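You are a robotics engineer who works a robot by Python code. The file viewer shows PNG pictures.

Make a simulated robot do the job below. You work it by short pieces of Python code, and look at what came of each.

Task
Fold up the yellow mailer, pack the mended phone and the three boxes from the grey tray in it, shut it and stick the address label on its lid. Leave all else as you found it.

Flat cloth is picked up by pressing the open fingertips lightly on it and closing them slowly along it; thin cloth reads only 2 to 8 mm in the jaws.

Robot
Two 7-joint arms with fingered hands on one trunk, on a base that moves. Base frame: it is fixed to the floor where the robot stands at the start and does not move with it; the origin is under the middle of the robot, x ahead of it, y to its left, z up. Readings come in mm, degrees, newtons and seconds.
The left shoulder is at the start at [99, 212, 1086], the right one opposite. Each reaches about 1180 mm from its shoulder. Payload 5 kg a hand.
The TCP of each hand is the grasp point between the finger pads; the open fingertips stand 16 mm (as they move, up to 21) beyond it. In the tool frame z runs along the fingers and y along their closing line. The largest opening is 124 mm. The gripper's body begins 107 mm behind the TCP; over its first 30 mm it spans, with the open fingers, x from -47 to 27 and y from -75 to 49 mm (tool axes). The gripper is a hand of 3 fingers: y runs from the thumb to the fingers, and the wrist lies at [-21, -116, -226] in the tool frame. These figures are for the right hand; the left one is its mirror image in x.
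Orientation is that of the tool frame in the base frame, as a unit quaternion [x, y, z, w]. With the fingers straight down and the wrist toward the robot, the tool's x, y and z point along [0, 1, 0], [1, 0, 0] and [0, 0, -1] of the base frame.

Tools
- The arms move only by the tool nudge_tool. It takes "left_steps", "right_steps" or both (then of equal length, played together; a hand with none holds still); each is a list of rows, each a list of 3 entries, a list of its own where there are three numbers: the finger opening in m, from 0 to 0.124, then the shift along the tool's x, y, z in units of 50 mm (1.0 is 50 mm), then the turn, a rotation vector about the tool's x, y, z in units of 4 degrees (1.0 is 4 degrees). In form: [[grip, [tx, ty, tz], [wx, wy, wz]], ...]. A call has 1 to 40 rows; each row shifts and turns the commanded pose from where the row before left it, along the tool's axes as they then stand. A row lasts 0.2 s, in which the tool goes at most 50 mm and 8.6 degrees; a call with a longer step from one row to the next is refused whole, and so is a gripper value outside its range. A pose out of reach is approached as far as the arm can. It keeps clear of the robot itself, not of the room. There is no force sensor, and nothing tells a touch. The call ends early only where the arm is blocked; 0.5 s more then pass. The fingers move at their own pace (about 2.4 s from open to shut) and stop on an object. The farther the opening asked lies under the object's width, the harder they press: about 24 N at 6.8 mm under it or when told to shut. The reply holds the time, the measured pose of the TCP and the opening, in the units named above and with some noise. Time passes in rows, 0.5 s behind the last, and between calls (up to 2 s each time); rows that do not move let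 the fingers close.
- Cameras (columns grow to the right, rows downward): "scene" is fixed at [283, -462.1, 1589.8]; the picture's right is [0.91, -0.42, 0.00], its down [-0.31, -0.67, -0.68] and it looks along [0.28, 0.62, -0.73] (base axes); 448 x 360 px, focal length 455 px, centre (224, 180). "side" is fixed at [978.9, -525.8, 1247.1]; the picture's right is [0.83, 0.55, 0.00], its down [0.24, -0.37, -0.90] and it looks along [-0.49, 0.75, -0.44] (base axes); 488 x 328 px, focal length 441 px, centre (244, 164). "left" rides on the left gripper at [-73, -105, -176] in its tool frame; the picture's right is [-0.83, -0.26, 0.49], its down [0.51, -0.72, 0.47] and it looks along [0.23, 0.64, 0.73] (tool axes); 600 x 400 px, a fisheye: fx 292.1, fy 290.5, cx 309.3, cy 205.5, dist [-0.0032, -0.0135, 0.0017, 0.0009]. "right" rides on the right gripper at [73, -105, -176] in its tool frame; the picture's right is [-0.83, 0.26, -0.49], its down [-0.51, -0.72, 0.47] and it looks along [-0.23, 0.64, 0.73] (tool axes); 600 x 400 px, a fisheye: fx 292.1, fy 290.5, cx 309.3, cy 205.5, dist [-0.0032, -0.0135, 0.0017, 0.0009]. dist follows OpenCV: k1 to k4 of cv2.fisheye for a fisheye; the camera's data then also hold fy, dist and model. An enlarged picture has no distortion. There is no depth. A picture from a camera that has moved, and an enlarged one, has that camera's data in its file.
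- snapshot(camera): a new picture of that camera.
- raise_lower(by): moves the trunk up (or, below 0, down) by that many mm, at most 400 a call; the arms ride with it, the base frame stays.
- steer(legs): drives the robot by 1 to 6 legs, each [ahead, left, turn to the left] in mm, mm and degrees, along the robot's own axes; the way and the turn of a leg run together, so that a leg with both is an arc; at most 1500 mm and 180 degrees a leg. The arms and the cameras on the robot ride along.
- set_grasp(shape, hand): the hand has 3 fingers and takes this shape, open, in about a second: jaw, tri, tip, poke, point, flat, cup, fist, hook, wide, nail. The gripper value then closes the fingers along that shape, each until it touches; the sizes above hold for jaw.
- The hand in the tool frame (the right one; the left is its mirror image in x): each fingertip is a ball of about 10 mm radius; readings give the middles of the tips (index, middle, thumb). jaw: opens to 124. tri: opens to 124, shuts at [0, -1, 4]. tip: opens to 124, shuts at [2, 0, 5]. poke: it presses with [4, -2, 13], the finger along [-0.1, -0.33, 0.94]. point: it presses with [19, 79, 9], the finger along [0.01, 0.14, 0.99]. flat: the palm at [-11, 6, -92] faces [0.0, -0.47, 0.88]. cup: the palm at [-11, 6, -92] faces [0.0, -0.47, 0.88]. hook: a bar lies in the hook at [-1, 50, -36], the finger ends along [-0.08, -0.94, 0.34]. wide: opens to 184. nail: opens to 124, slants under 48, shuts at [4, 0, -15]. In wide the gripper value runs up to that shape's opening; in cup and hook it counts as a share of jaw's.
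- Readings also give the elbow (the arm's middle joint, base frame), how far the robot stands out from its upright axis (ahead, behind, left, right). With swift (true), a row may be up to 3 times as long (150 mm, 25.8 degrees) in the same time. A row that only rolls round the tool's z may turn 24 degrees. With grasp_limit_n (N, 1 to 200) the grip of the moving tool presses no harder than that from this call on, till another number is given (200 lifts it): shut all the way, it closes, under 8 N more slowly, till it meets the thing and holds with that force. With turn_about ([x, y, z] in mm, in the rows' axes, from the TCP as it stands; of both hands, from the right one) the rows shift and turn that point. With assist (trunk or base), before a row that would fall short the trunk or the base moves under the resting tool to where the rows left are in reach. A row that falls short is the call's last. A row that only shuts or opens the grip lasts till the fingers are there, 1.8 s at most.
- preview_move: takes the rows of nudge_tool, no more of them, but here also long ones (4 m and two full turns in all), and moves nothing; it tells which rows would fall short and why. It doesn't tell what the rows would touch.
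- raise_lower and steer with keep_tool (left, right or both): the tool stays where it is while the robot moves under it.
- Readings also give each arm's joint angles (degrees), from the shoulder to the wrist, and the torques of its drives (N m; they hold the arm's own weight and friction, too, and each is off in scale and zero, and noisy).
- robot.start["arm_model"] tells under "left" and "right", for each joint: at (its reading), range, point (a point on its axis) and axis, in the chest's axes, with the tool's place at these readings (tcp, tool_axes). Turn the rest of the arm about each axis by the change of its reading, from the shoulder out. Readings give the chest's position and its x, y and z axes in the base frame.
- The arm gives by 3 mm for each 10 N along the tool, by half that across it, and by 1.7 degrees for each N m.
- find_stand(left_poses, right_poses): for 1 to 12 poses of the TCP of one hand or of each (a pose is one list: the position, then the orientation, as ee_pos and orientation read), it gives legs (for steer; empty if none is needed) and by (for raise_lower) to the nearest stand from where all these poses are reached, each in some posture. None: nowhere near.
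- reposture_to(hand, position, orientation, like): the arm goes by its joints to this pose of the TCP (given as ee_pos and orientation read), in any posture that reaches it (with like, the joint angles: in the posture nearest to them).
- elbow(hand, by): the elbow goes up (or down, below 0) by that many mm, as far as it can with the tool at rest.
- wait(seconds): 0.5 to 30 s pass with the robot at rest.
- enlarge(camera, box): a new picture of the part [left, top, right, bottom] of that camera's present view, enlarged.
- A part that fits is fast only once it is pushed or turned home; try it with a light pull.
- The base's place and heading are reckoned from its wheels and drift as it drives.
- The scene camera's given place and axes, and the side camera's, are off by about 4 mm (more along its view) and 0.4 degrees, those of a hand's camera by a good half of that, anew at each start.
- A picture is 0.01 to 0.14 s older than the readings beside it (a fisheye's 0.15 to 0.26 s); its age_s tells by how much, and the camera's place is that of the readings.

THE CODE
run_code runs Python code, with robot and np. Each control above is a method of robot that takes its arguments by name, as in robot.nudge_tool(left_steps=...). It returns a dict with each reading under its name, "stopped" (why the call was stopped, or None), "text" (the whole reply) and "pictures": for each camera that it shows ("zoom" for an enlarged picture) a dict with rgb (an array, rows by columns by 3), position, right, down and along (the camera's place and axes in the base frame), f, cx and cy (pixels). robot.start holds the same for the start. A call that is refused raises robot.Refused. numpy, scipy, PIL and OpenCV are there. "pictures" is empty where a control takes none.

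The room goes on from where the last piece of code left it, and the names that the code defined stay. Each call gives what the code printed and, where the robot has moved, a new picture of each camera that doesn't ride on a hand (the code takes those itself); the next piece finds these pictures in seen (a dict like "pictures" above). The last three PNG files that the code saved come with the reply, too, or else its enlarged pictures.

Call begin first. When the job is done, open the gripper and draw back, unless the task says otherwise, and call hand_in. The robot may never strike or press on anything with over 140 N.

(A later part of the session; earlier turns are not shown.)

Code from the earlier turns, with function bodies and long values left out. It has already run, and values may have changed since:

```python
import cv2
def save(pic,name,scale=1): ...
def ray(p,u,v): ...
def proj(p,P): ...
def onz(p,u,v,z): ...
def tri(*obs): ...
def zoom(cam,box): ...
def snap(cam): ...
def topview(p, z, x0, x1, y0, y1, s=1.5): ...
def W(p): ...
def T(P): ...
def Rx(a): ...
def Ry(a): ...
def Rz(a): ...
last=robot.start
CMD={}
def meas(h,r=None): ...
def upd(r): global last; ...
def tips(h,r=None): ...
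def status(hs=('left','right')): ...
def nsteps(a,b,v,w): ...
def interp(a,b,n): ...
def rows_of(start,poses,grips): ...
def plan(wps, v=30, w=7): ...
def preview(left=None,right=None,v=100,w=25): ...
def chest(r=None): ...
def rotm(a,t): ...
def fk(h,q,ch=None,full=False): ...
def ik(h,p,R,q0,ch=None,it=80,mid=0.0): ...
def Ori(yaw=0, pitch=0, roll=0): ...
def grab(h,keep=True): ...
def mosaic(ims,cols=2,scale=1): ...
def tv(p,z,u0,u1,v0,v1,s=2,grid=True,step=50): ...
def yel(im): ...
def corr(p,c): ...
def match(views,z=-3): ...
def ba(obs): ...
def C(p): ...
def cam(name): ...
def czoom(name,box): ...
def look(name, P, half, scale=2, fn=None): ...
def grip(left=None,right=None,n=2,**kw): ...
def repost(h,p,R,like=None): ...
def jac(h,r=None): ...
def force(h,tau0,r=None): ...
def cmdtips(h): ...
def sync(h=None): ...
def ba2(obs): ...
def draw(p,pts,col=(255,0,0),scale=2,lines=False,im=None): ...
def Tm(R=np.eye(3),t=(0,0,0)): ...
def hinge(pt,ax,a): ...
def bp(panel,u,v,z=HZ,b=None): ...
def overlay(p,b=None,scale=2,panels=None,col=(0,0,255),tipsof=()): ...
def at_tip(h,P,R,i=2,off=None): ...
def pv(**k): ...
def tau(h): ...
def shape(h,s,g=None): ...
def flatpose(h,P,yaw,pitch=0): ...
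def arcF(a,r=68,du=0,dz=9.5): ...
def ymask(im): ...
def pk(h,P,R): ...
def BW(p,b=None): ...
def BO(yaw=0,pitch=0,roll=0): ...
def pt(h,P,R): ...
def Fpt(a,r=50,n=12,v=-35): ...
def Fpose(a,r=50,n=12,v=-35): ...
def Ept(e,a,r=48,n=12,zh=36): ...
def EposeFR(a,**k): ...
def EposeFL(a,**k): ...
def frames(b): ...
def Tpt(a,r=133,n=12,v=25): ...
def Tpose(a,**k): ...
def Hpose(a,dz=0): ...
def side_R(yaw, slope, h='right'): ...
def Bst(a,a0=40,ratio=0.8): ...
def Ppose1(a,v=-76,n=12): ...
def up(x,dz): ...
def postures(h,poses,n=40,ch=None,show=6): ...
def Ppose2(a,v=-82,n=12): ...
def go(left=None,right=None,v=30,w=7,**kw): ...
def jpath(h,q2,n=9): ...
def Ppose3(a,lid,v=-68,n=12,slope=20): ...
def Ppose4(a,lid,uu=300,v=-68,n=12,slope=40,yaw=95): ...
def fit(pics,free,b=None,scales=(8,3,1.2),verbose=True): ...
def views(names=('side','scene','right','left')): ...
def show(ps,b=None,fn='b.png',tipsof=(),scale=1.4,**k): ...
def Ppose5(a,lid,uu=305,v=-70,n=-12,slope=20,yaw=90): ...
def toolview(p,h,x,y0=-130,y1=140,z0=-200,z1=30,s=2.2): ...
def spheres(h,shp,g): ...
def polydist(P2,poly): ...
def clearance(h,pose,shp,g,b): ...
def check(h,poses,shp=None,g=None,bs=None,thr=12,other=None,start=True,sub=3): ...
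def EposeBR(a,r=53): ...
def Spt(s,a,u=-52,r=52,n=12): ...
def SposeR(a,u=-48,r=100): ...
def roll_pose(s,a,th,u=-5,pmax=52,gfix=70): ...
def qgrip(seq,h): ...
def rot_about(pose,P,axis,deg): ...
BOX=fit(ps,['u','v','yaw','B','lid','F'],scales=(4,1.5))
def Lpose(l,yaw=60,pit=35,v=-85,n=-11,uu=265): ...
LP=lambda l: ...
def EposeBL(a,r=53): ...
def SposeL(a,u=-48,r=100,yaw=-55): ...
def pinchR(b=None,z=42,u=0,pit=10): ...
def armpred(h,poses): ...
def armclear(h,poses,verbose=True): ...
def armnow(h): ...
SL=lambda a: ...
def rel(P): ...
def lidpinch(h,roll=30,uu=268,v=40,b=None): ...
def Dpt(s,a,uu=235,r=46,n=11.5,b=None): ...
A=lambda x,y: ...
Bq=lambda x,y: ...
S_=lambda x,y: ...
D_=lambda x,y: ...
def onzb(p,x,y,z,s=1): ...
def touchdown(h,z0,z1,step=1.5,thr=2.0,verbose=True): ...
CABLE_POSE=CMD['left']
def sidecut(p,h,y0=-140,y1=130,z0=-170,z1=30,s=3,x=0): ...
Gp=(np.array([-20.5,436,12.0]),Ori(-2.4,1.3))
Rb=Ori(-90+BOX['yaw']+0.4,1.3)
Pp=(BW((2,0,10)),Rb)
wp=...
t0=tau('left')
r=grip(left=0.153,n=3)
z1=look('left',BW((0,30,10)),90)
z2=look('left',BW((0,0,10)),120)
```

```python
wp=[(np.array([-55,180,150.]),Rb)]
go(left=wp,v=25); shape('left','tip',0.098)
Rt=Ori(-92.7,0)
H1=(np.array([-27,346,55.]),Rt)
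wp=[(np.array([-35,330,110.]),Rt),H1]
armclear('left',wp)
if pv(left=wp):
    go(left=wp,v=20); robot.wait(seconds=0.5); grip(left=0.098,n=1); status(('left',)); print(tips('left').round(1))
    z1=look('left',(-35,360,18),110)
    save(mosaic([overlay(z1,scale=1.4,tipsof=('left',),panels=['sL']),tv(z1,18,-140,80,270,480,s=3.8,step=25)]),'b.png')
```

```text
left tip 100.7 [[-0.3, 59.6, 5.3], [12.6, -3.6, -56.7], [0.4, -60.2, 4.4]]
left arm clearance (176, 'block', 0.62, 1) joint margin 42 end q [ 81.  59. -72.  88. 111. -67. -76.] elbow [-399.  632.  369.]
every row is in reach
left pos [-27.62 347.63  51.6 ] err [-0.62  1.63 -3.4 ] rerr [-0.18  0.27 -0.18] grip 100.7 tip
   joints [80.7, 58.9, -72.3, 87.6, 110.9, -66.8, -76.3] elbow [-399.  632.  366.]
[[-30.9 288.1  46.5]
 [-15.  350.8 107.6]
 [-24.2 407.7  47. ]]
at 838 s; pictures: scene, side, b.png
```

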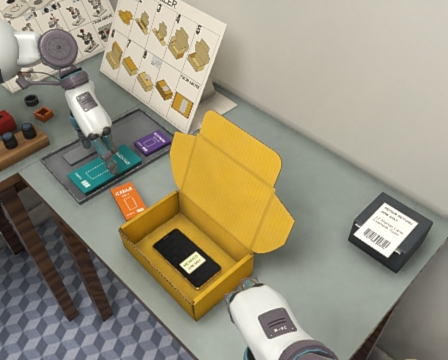

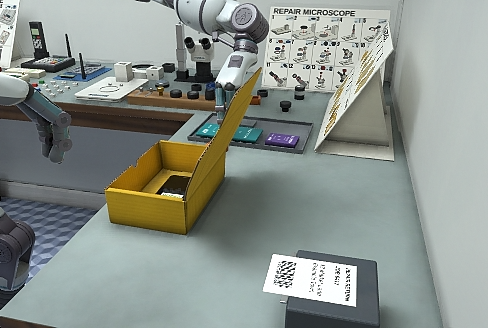

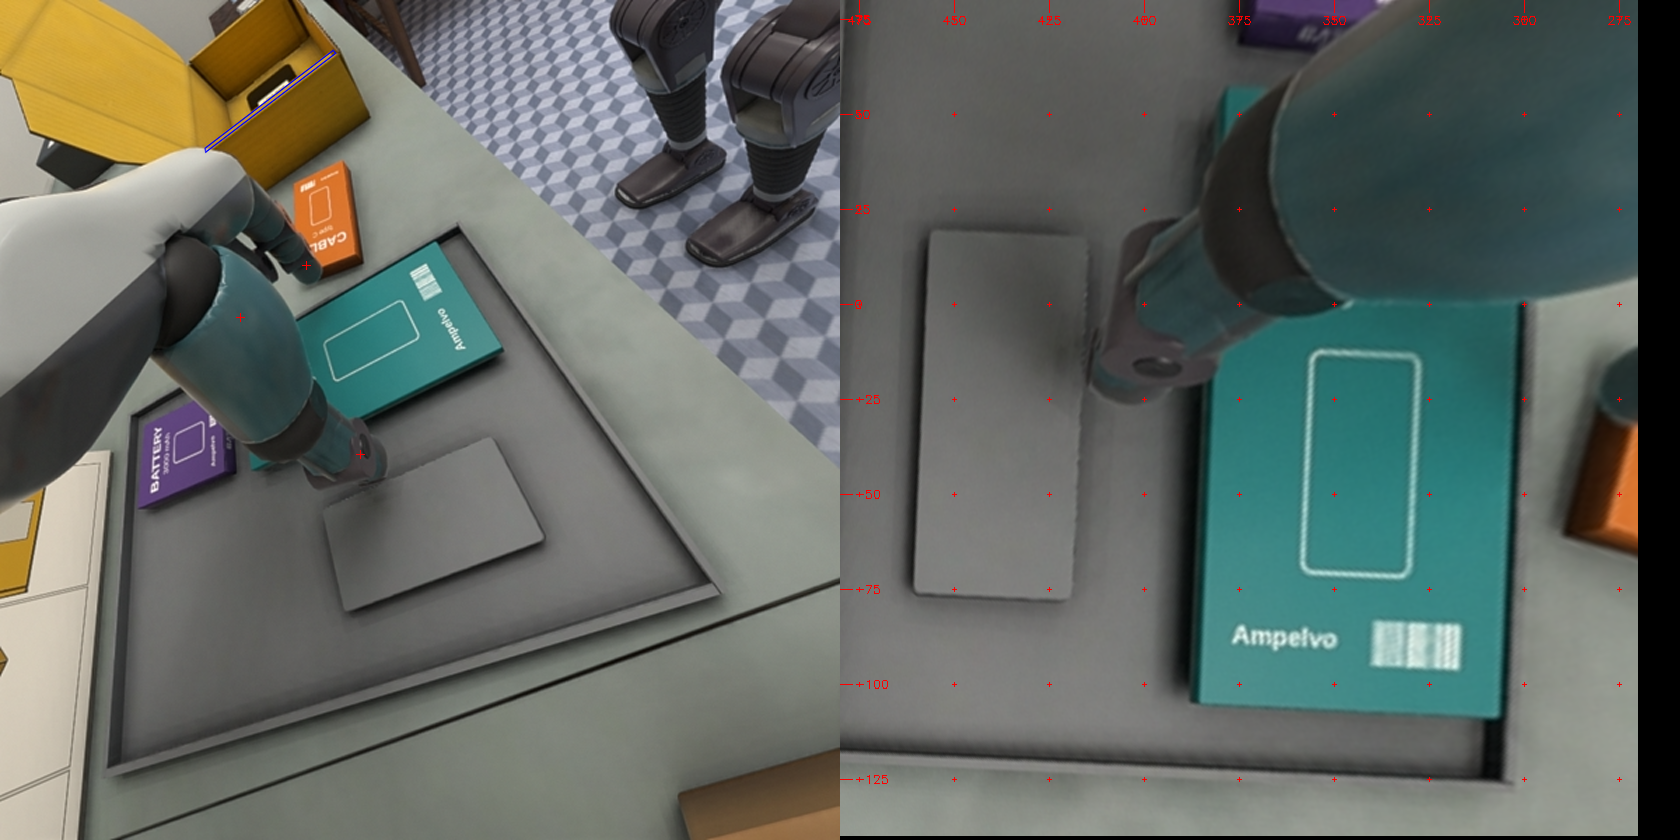

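```python
uP=-25.0
go(left=[(np.array([uP,347,30.5]),Rt)],v=6); grip(left=0.098,n=1); t0=tau('left'); print(tips('left').round(1).tolist())
go(left=[(np.array([uP,354,30.5]),Rt)],v=2); print(tips('left').round(1).tolist(),force('left',t0).round(1))
for g in (0.094,0.090,0.086,0.082): r=grip(left=g,n=2)
print(r['left_grip_width'],tips('left').round(1).tolist(),force('left',t0).round(1))
z1=look('left',(-35,360,18),110); z3=look('scene',(-25,355,20),70)
save(mosaic([cv2.resize(z3['rgb'],None,fx=1.9,fy=1.9),tv(z1,18,-140,80,270,480,s=3.8,step=25)]),'b.png')
```

```text
[[-26.6, 288.6, 21.9], [-10.7, 351.2, 83.0], [-19.9, 408.2, 22.4]]
[[-28.3, 292.9, 22.3], [-12.3, 355.6, 83.4], [-21.5, 412.5, 22.8]] [-0.3 -0.2  1. ]
81.9 [[-27.1, 302.5, 23.2], [-11.5, 355.2, 84.5], [-21.8, 403.8, 22.9]] [ 0.1 -0.2  0.4]
at 844 s; pictures: scene, side, b.png
```

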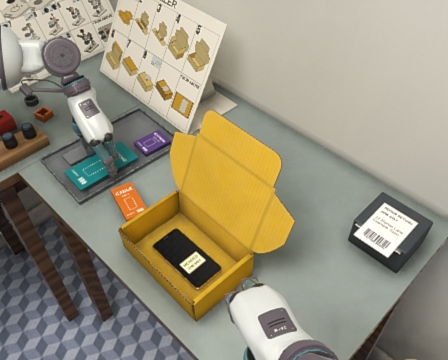

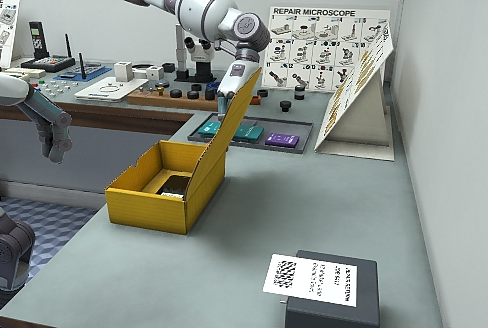

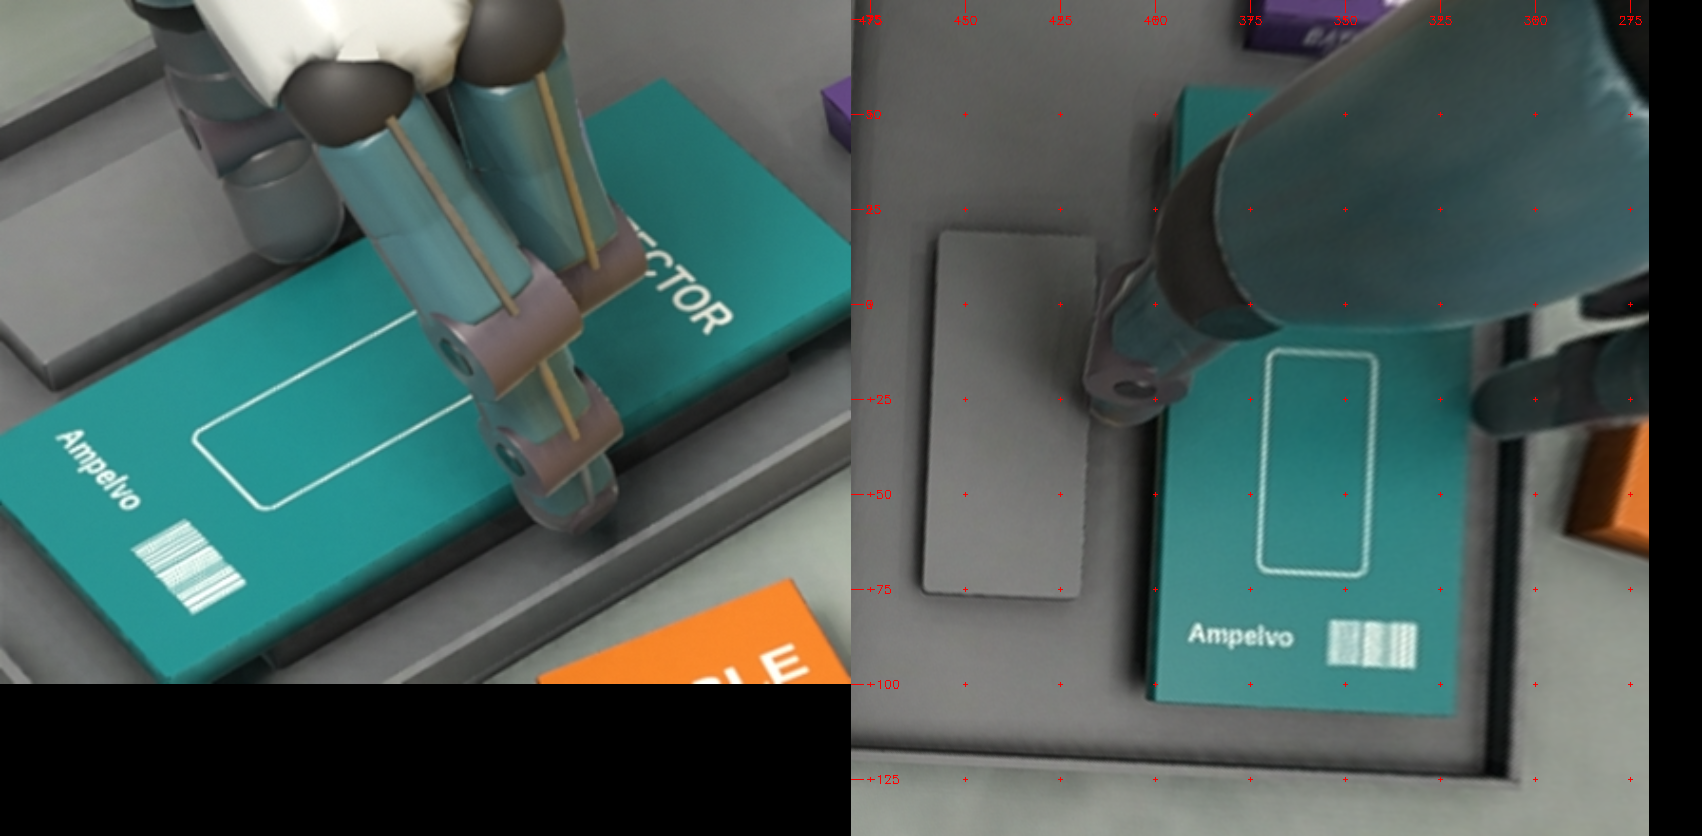

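```python
for z in (28,26,24.5,23):
    go(left=[(np.array([uP-1,353.5,z]),Rt)],v=2); f=force('left',t0); print(z,tips('left')[[0,2]].round(1).tolist(),f.round(1))
    if f[2]>3.5: break
r=grip(left=0.068,n=5,grasp_limit_n=10); print(r['left_grip_width'],tips('left')[[0,2]].round(1).tolist())
Gt=CMD['left']; print(Gt[0],meas('left')[0])
go(left=[up(Gt,14)],v=3); r=grip(left=0.068,n=3); print(r['left_grip_width'])
z1=look('left',(-45,360,30),100); z3=look('scene',(-25,355,30),85); z2=look('side',(20,355,28),55)
save(mosaic([cv2.resize(z1['rgb'],None,fx=1.2,fy=1.2),cv2.resize(z3['rgb'],None,fx=1.9,fy=1.9),cv2.resize(z2['rgb'],None,fx=1.6,fy=1.6)]),'b.png')
```

```text
28 [[-28.7, 303.0, 20.3], [-23.8, 404.2, 20.7]] [ 0.5 -0.8  0.7]
26 [[-28.1, 303.0, 18.1], [-23.2, 404.2, 18.7]] [-1.  -1.9  2.5]
24.5 [[-27.8, 303.0, 17.5], [-22.8, 402.8, 18.9]] [ 0.2 -2.8  1.8]
23 [[-28.0, 302.8, 17.2], [-22.8, 403.7, 18.7]] [-0.8 -3.9  5. ]
75.1 [[-27.7, 307.0, 15.7], [-22.2, 402.1, 16.2]]
[-26.  353.5  23. ] [-24.82 354.49  20.2 ]
73.5
at 851 s; pictures: scene, side, b.png
```

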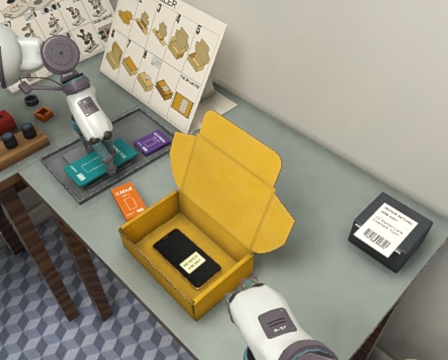

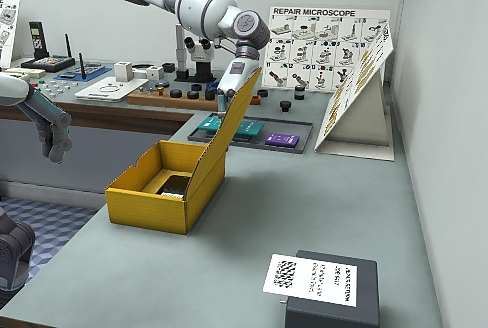

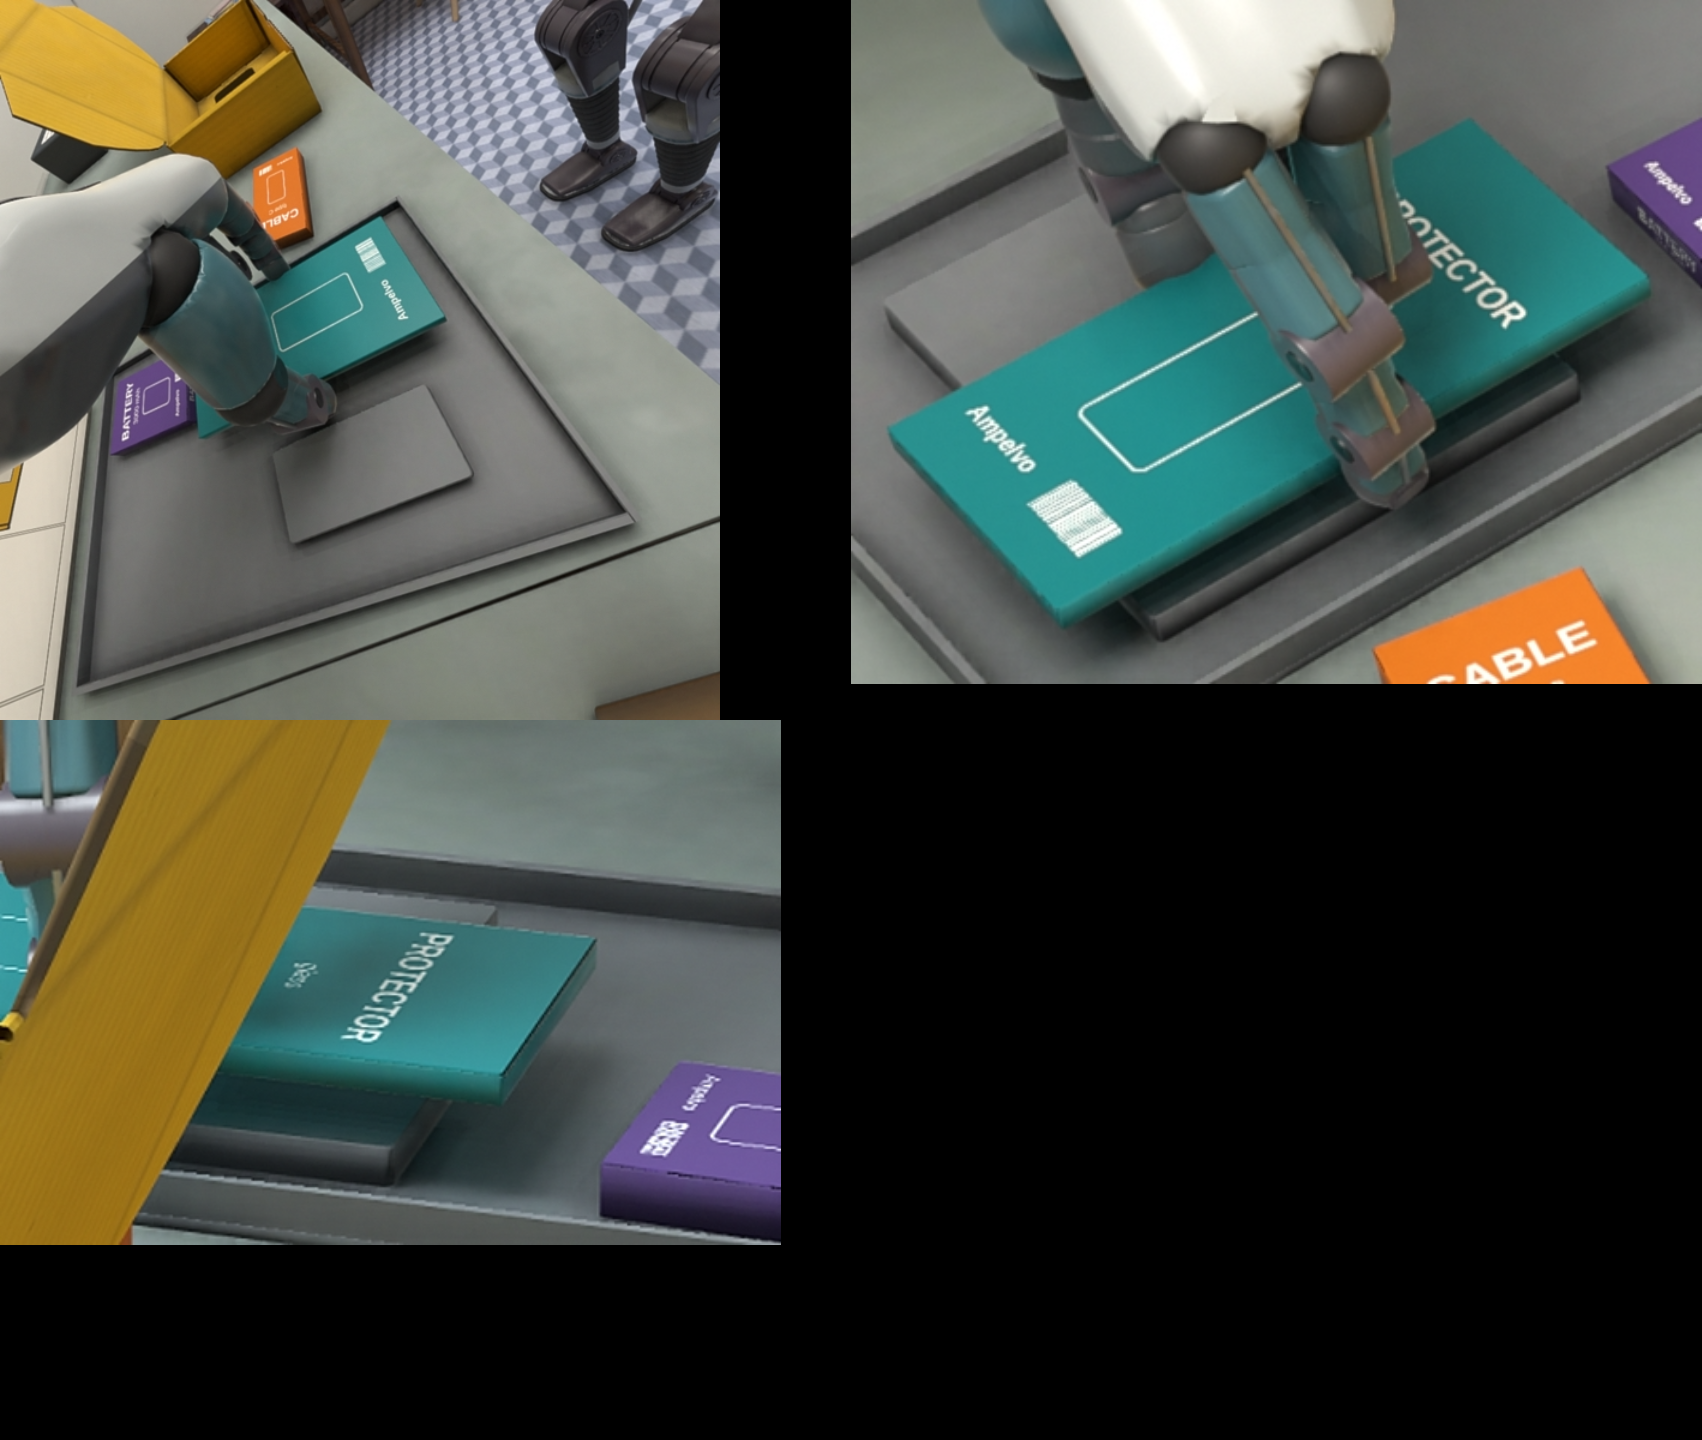

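```python
Rb=Ori(BOX['yaw'],0)
Pt=(BW((3,0,22)),Rb)
wp=[(np.array([-30,350,65.]),Rt),(np.array([-55,280,100.]),Ori(-45,0)),(np.array([-58,200,115.]),Ori(-10,0)),(np.r_[Pt[0][:2],115],Rb)]
armclear('left',wp+[Pt]); check('left',wp,'jaw',0.075,thr=25)
if pv(left=wp+[Pt]):
    go(left=wp,v=14,w=3.5); r=grip(left=0.068,n=1); print(r['left_grip_width']); status(('left',))
    go(left=[(np.r_[Pt[0][:2],96],Rb)],v=6); robot.wait(seconds=0.5); grip(left=0.068,n=1)
    print([rel(t) for t in tips('left')])
    ps=views(); show(ps,tipsof=('left',))
```

```text
left arm clearance (141, 'block', 0, 4) joint margin 20 end q [ 75.  31. -80. 112.  21. -83.  77.] elbow [-297.  458.  250.]
left clearances <25: {'dL': (23.4, 'mid2', 3), 'lid': (21.7, 'mid2', 3)}
every row is in reach
73.4
left pos [-57.08   8.61 111.8 ] err [ 0.32  0.39 -3.2 ] rerr [-0.16  0.03 -0.1 ] grip 73.4 tip
   joints [79.8, 31.7, -75.3, 118.1, 27.4, -90.7, 75.8] elbow [-278.  463.  280.]
[array([50.1,  0.4, 88.2]), array([ -0.6,  13.6, 163.5]), array([-45.2,   1.3,  88.7])]
at 863 s; pictures: scene, side, b.png
```

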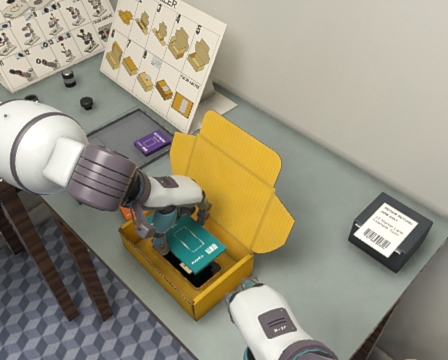

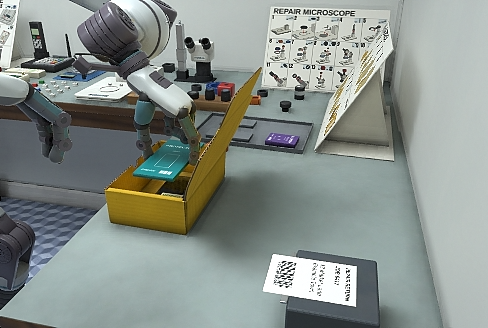

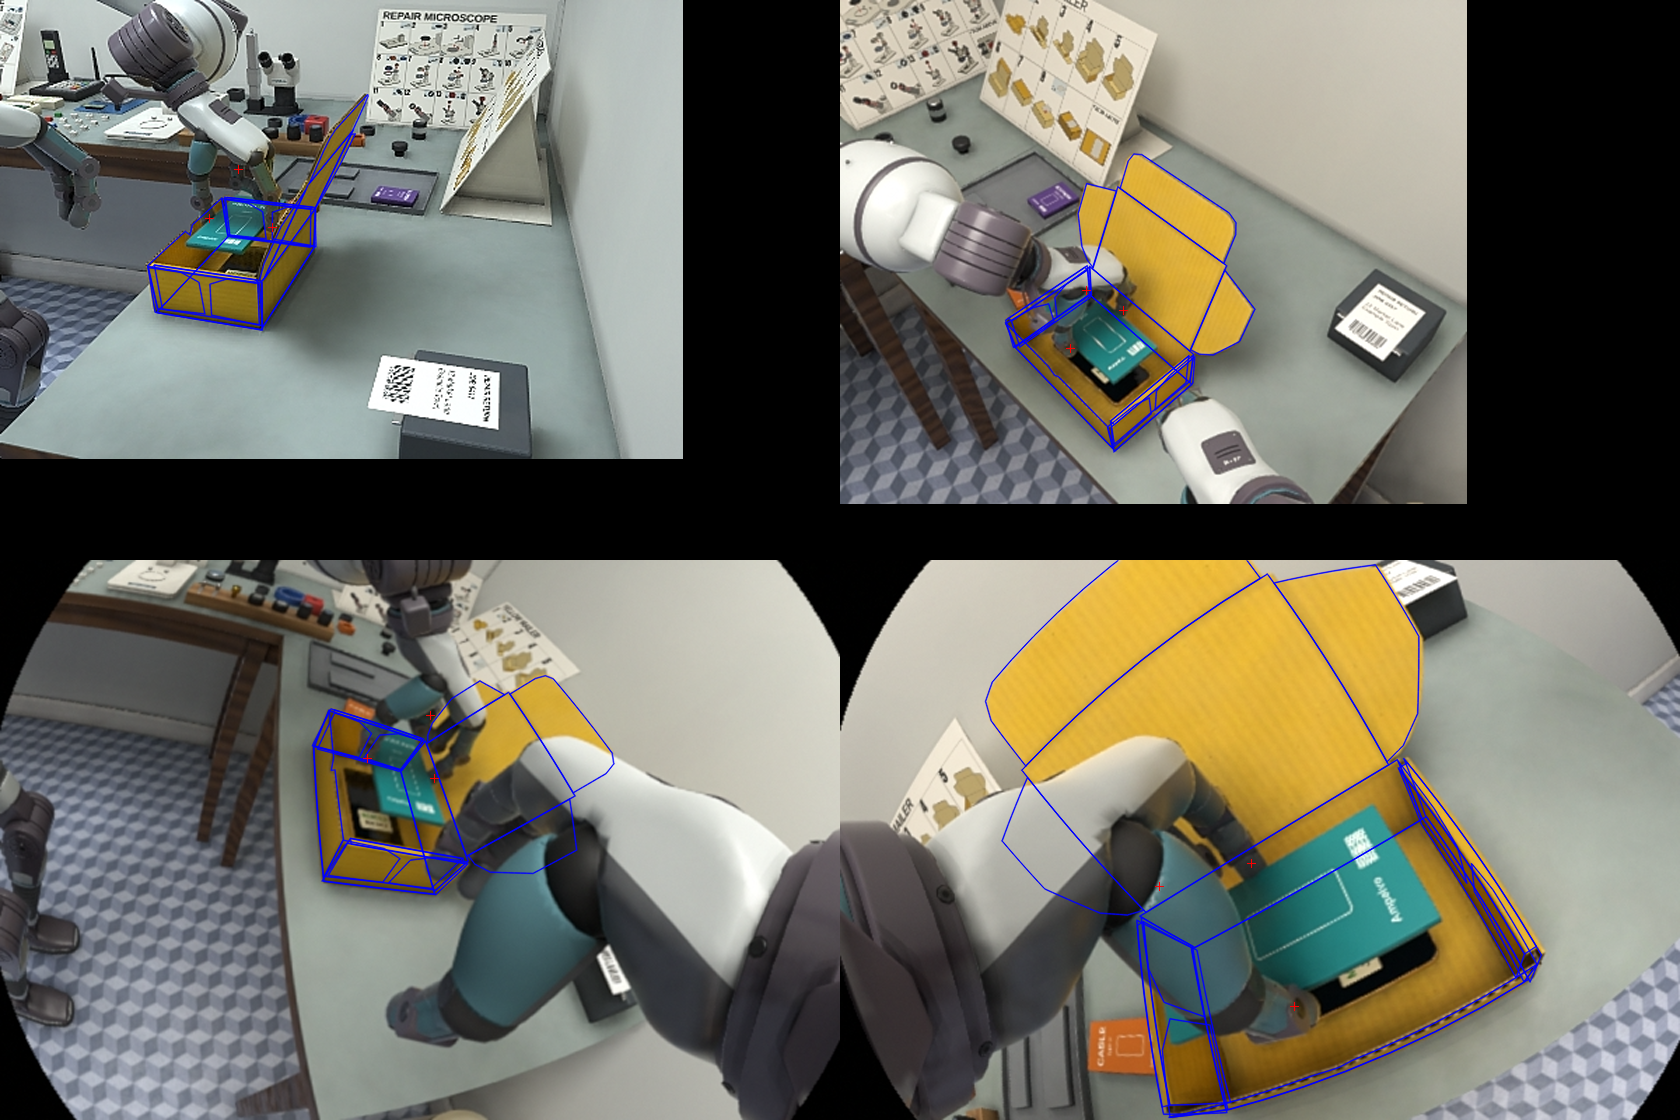

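```python
t0=tau('left')
for z in (75,55,38):
    go(left=[(np.r_[Pt[0][:2],z],Rb)],v=7); print(z,force('left',t0).round(1),last['left_grip_width'])
touchdown('left',30,22); print([rel(t) for t in tips('left')])
r=grip(left=0.085,n=3); print(r['left_grip_width'])
go(left=[(np.r_[Pt[0][:2],45],Rb)],v=6); go(left=[(np.r_[Pt[0][:2],125],Rb)],v=14,grasp_limit_n=200)
z2=look('left',BW((0,0,10)),130); z3=look('scene',BW((0,0,30)),110)
save(mosaic([cv2.resize(z2['rgb'],None,fx=1.3,fy=1.3),cv2.resize(z3['rgb'],None,fx=1.9,fy=1.9)]),'b.png')
```

```text
75 [1.8 0.1 0.2] 73.4
55 [ 2.1 -0.9  0.5] 73.4
38 [ 2.5 -1.1  0.3] 73.4
28.5 meas 27.0 de 1.4 f [-1.6  1.8  2.2]
[array([50.8, -0.4, 22.5]), array([ 0.1, 13.2, 97.7]), array([-44.5,   0.5,  23. ])]
85.3
at 872 s; pictures: scene, side, b.png
```

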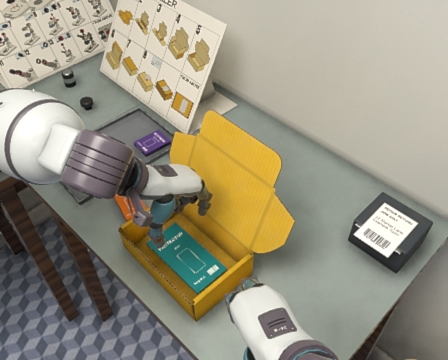

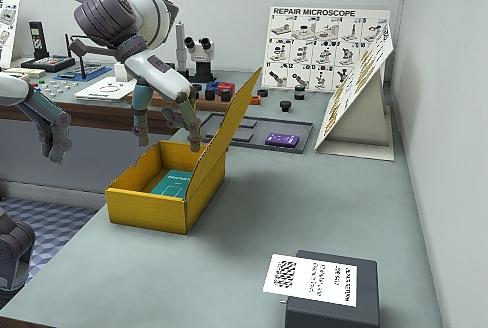

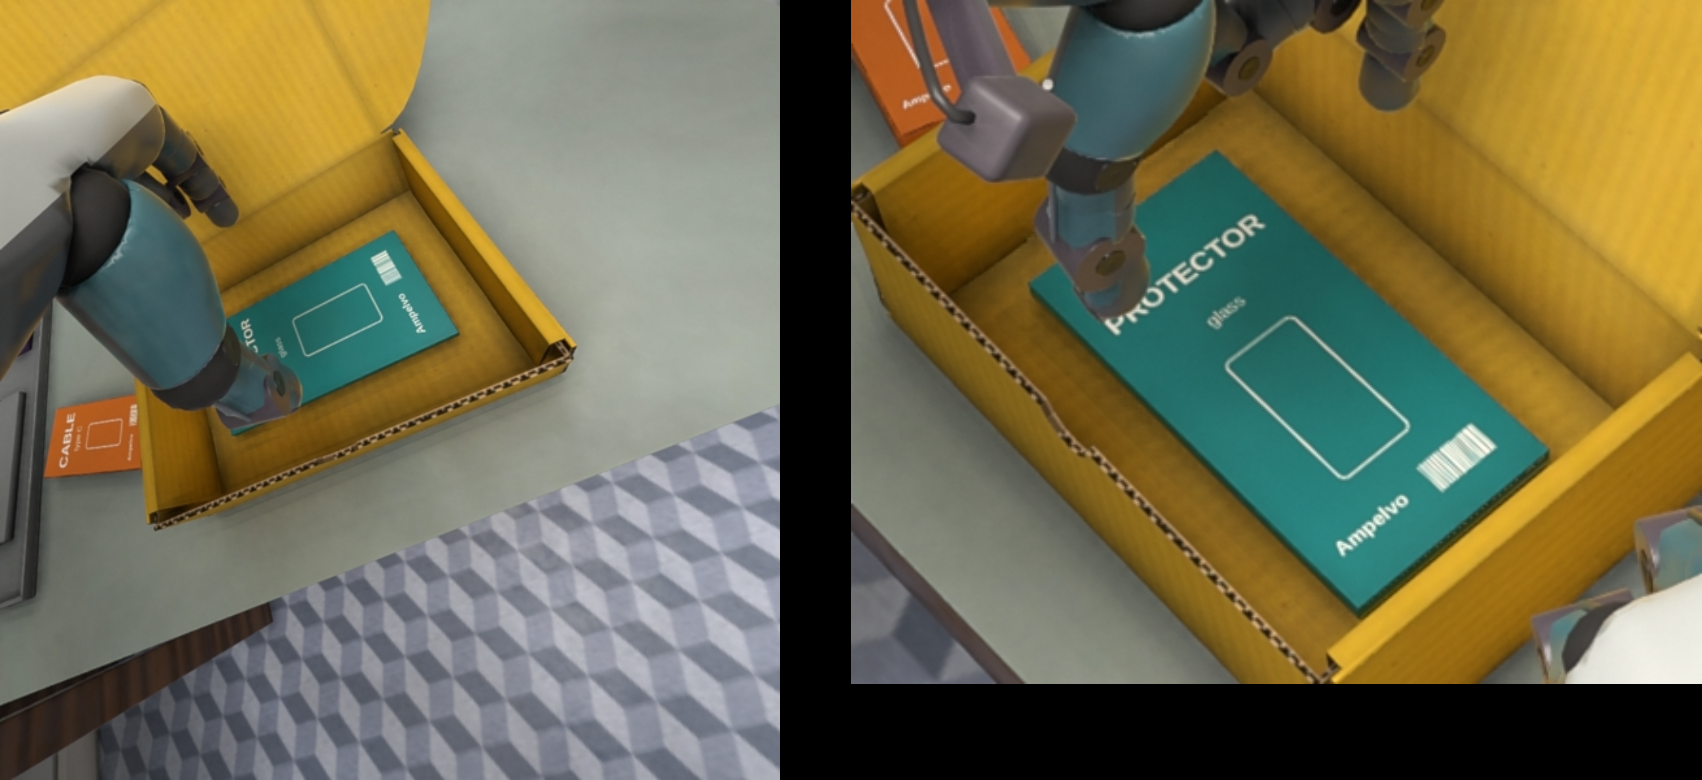

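```python
print(CABLE_POSE[0])
Rc=Ori(-15,0); Hc=(np.array([-49,212,55.]),Rc)
wp=[(np.array([-55,200,125.]),Rc,0.064),(Hc[0],Rc,0.064)]
if pv(left=wp):
    go(left=wp,v=18); robot.wait(seconds=0.5); grip(left=0.064,n=1); status(('left',)); print(tips('left').round(1))
    z1=look('left',(-50,200,16),90); z3=look('scene',(-50,205,20),70)
    save(mosaic([overlay(z3,scale=1.9,tipsof=('left',),panels=['sL']),tv(z1,16,-130,30,120,300,s=4.5,step=25)]),'b.png')
```

```text
[-50.  208.   19.5]
every row is in reach
left pos [-48.36 213.37  52.1 ] err [ 0.64  1.37 -2.9 ] rerr [-0.15  0.05 -0.12] grip 63.6 tip
   joints [74.4, 57.5, -74.0, 118.3, 35.4, -59.4, 53.6] elbow [-406.  626.  333.]
[[ -9.  202.4  46.9]
 [-48.5 226.9 109.7]
 [-90.7 224.3  49.4]]
at 876 s; pictures: scene, side, b.png
```

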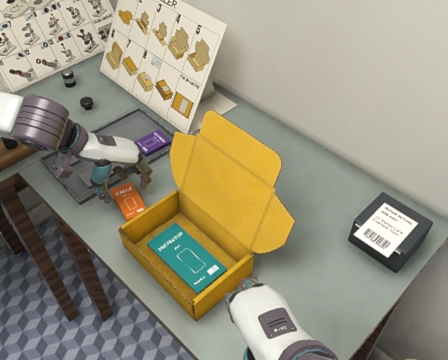

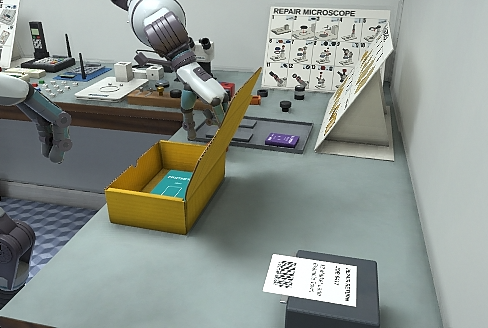

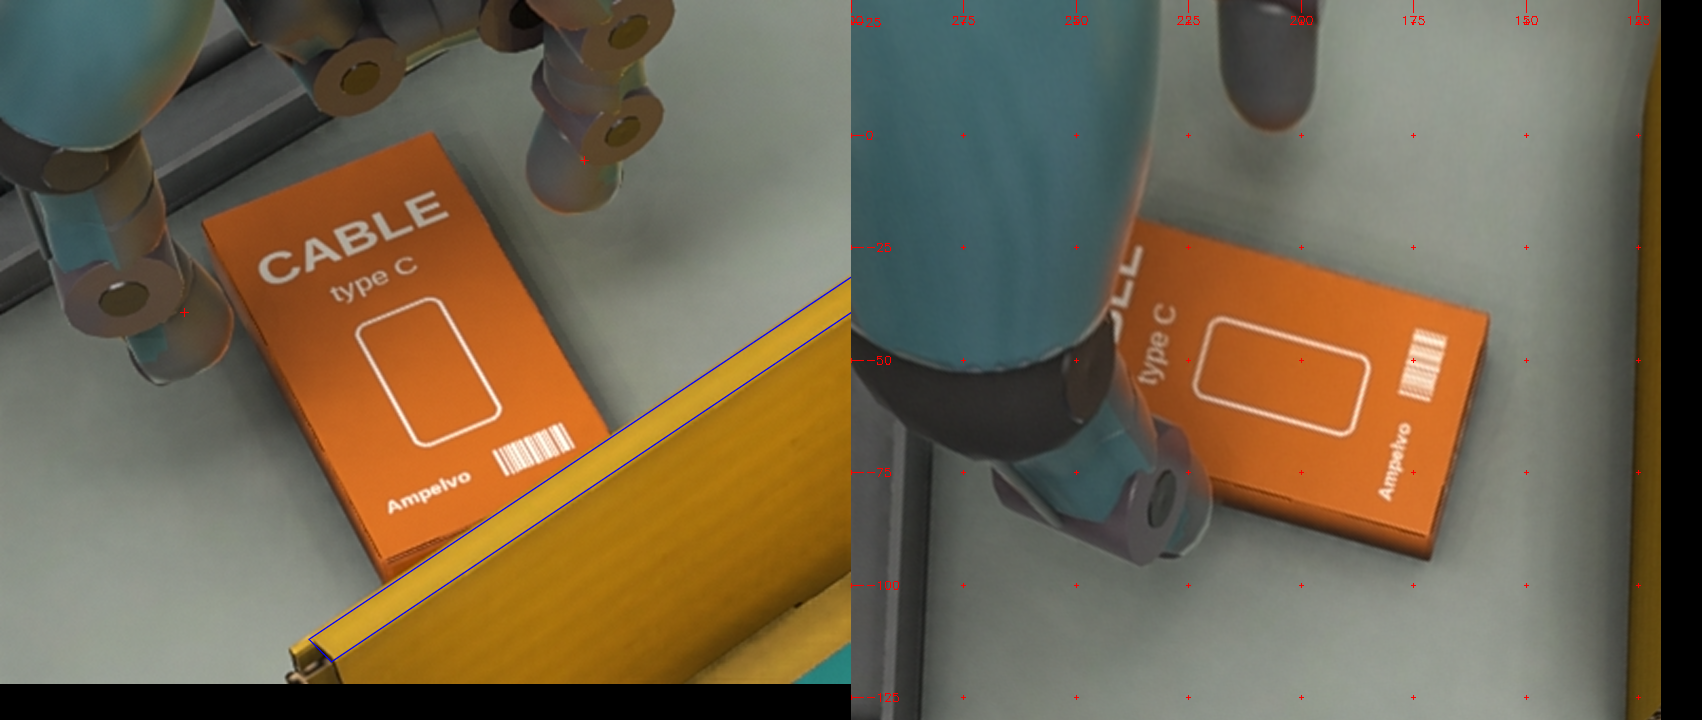

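```python
Gc2=(np.array([-48.3,213.2,20.]),Rc)
go(left=[up(Gc2,10)],v=8); t0=tau('left'); go(left=[Gc2],v=3); print(force('left',t0).round(1),tips('left')[[0,2]].round(1).tolist())
r=grip(left=0.040,n=5,grasp_limit_n=10); print(r['left_grip_width'],meas('left')[0]); zg=meas('left')[0][2]
go(left=[up(Gc2,14)],v=4); r=grip(left=0.040,n=2); print(r['left_grip_width'])
z3=look('scene',(-50,205,25),70); save(z3,'z3.png',1.6)
```

```text
[-1.   0.7  1. ] [[-7.3, 202.8, 10.9], [-89.1, 224.6, 13.4]]
47.3 [-46.87 213.68  16.1 ]
47.3
at 882 s; pictures: scene, side, z3.png
```

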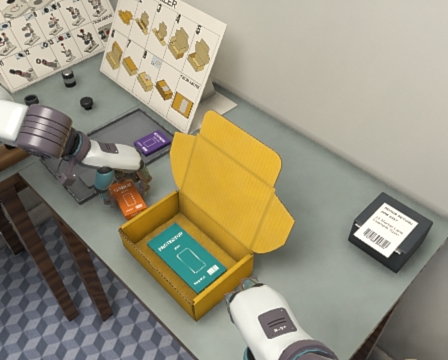

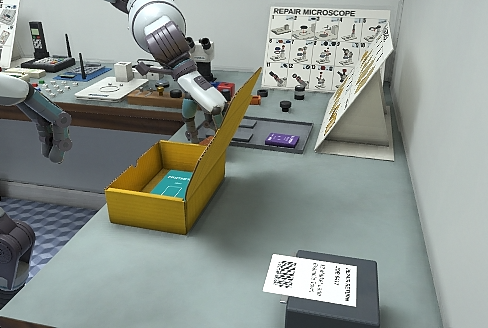

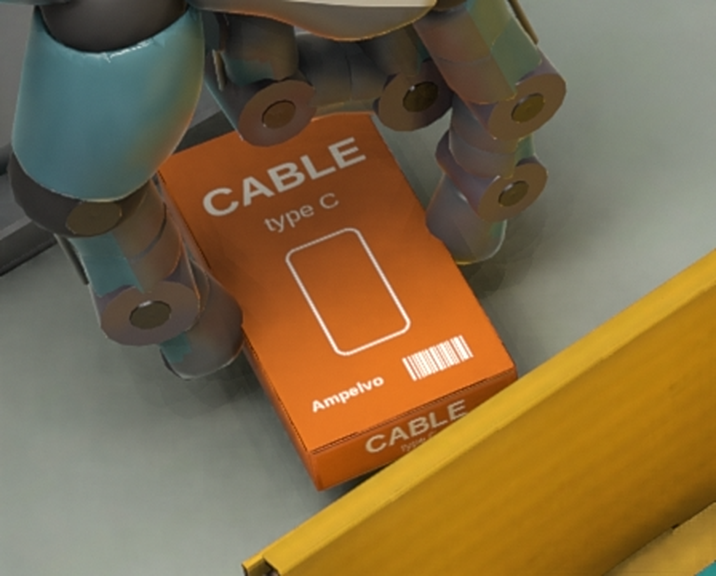

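```python
Pc2=(BW((3,38.5,40)),Rb)
wp=[up(Gc2,90),(np.r_[Pc2[0][:2],115],Rb),(np.r_[Pc2[0][:2],55],Rb)]
if pv(left=wp+[Pc2]):
    go(left=wp,v=14,w=3); print(last['left_grip_width'])
    touchdown('left',43,35,thr=2.5); print([rel(t) for t in tips('left')])
    z3=look('scene',BW((0,20,30)),100); save(z3,'z3.png',1.6)
```

```text
every row is in reach
47.2
41.5 meas 39.0 de 0.7 f [-0.8  1.5  0.9]
40.0 meas 36.8 de 0.0 f [-0.5  1.2  0.9]
38.5 meas 36.5 de 1.2 f [-0.9  0.8  0.7]
37.0 meas 35.1 de 1.3 f [-0.4  1.   0.9]
35.5 meas 34.9 de 2.6 f [-1.5  1.8  5. ]
[array([37.5, 38.7, 29.7]), array([  1.1,  52.2, 106.5]), array([-29.9,  39. ,  31.8])]
at 891 s; pictures: scene, side, z3.png
```

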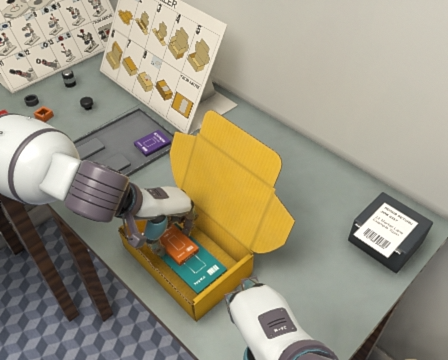

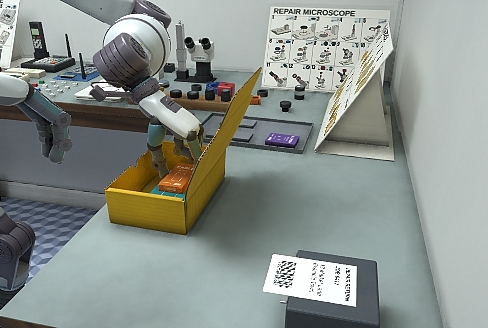

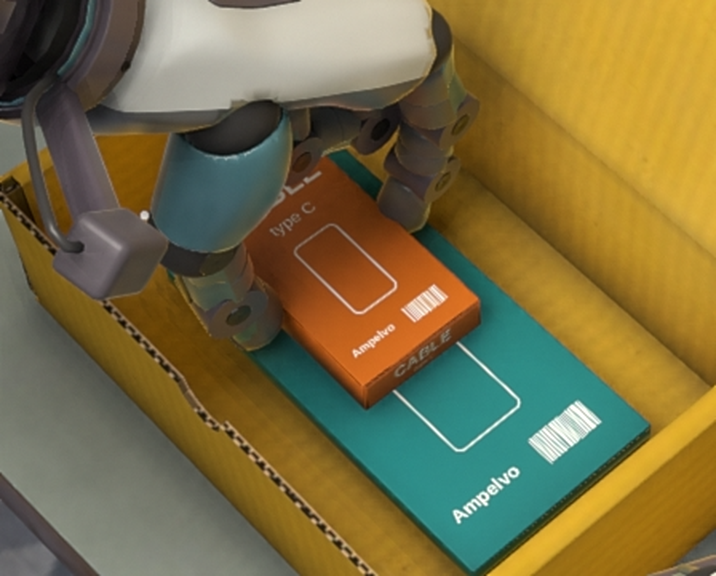

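```python
go(left=[(np.r_[Pc2[0][:2],37.5],Rb)],v=2)
r=grip(left=0.040,n=2,grasp_limit_n=2); r=grip(left=0.058,n=3)
go(left=[(np.r_[Pc2[0][:2],55],Rb)],v=6); go(left=[(np.r_[Pc2[0][:2],125],Rb)],v=14,grasp_limit_n=200)
z0=look('left',BW((0,0,20)),130)
Rbt=Ori(-95.4,0)
Hb=(np.array([114,339,50.]),Rbt)
wp=[(np.array([-65,220,135.]),Ori(-25,0),0.072),(np.array([0,335,125.]),Ori(-70,0),0.072),(np.array([110,339,100.]),Rbt,0.072),(Hb[0],Rbt,0.072)]
check('left',wp,'jaw',thr=25); armclear('left',wp)
if pv(left=wp):
    go(left=wp,v=22,w=5); robot.wait(seconds=0.5); grip(left=0.072,n=1); status(('left',)); print(tips('left').round(1))
    z1=look('left',(110,335,14),80)
    save(mosaic([cv2.resize(z0['rgb'],None,fx=1.3,fy=1.3),tv(z1,14,40,200,260,420,s=4.8,step=20)]),'b.png')
```

```text
left clearances <25: {'tray': (24.2, 'idxtip', 3)}
left arm clearance (84, 'card3', 1, 3) joint margin 20 end q [ 88.  41. -73.  57. 112. -77. -88.] elbow [-283.  526.  356.]
every row is in reach
left pos [114.52 338.4   45.8 ] err [ 0.52 -0.6  -4.2 ] rerr [-0.11  0.03 -0.02] grip 71.9 tip
   joints [87.3, 40.2, -70.9, 56.0, 110.5, -77.8, -88.7] elbow [-283.  521.  351.]
[[109.7 292.1  41.2]
 [127.8 341.1 102.8]
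 [119.  385.5  41.6]]
at 904 s; pictures: scene, side, b.png
```

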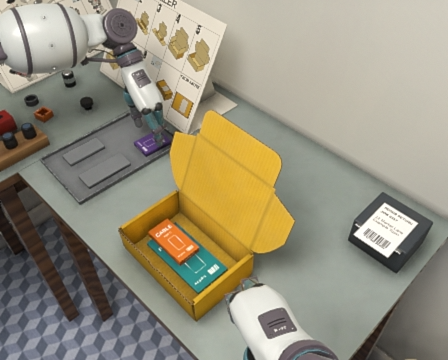

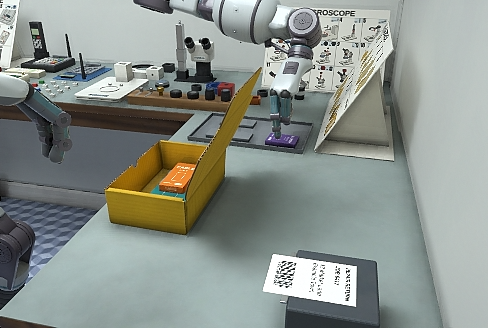

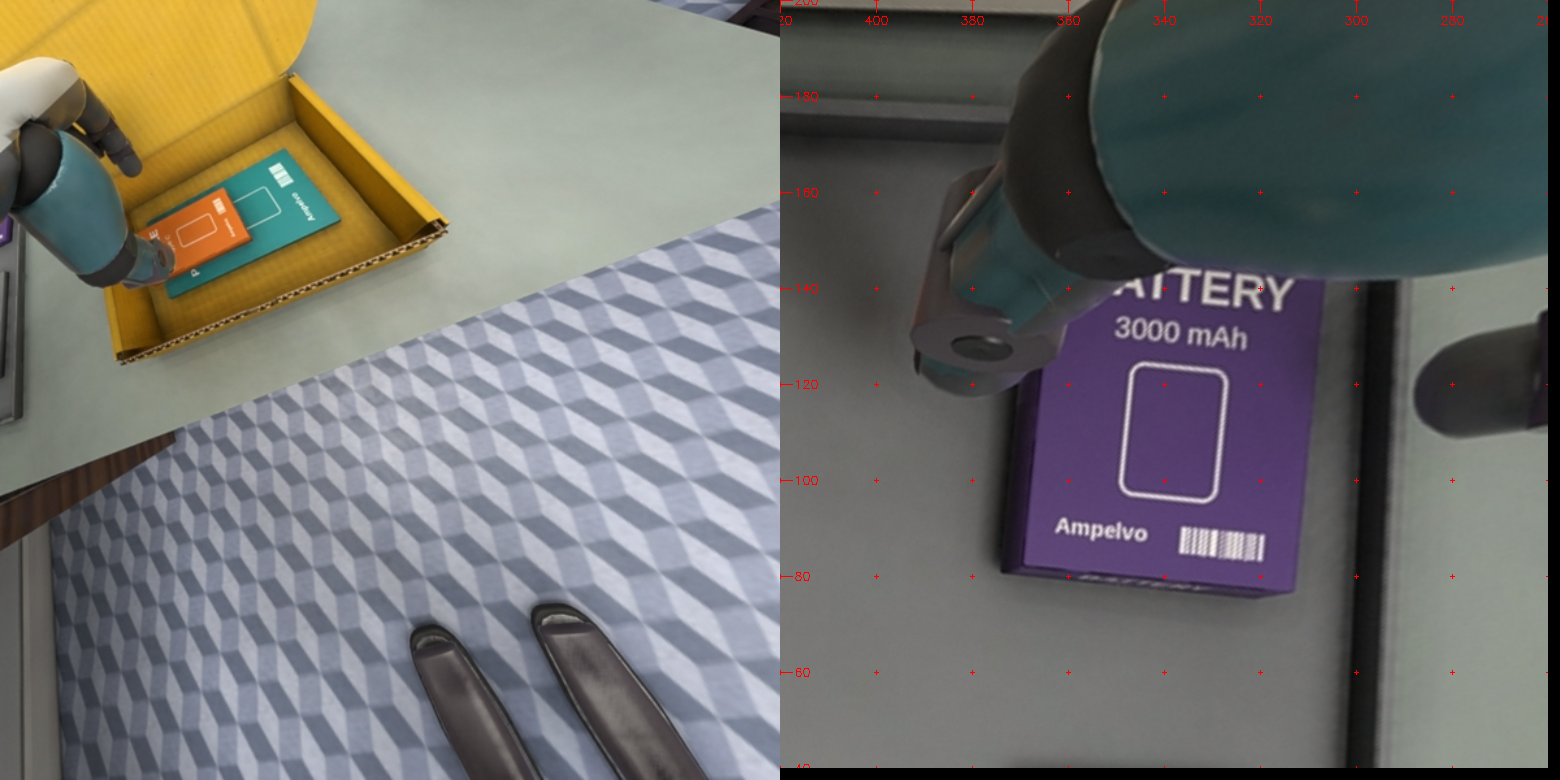

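```python
uB=117.8
go(left=[(np.array([uB,344.4,34]),Rbt)],v=6); grip(left=0.072,n=1); t0=tau('left')
for (v_,z) in ((344.4,30),(344.4,27),(346.5,25.5),(349,23.5),(349.5,21.5)):
    go(left=[(np.array([uB,v_,z]),Rbt)],v=2); f=force('left',t0); print(z,tips('left')[[0,2]].round(1).tolist(),f.round(1))
    if f[2]>5: break
r=grip(left=0.045,n=5,grasp_limit_n=10); print(r['left_grip_width'],tips('left')[[0,2]].round(1).tolist())
Gb=CMD['left']; zgb=meas('left')[0][2]; print(Gb[0],meas('left')[0])
go(left=[up(Gb,14)],v=3); r=grip(left=0.045,n=3); print(r['left_grip_width'])
z1=look('left',(110,345,25),70); z2=look('side',(115,345,25),45)
save(mosaic([cv2.resize(z1['rgb'],None,fx=1.2,fy=1.2),cv2.resize(z2['rgb'],None,fx=1.8,fy=1.8)]),'b.png')
```

```text
30 [[113.3, 297.5, 21.2], [122.5, 390.9, 21.6]] [-0.  -0.6  0.7]
27 [[114.6, 298.4, 17.3], [123.6, 390.7, 16.8]] [-0.7 -0.5 -0. ]
25.5 [[112.8, 300.1, 14.7], [121.9, 393.0, 15.8]] [ 0.1 -0.5 -0.1]
23.5 [[114.1, 302.6, 13.0], [123.3, 395.5, 14.1]] [ 0.7 -0.7  0.4]
21.5 [[113.4, 302.5, 13.8], [123.0, 395.4, 13.8]] [ 0.  -0.3  1.2]
52.7 [[115.2, 313.8, 13.3], [122.1, 385.8, 15.4]]
[117.8 349.5  21.5] [118.44 348.04  18.3 ]
52.7
at 912 s; pictures: scene, side, b.png
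```

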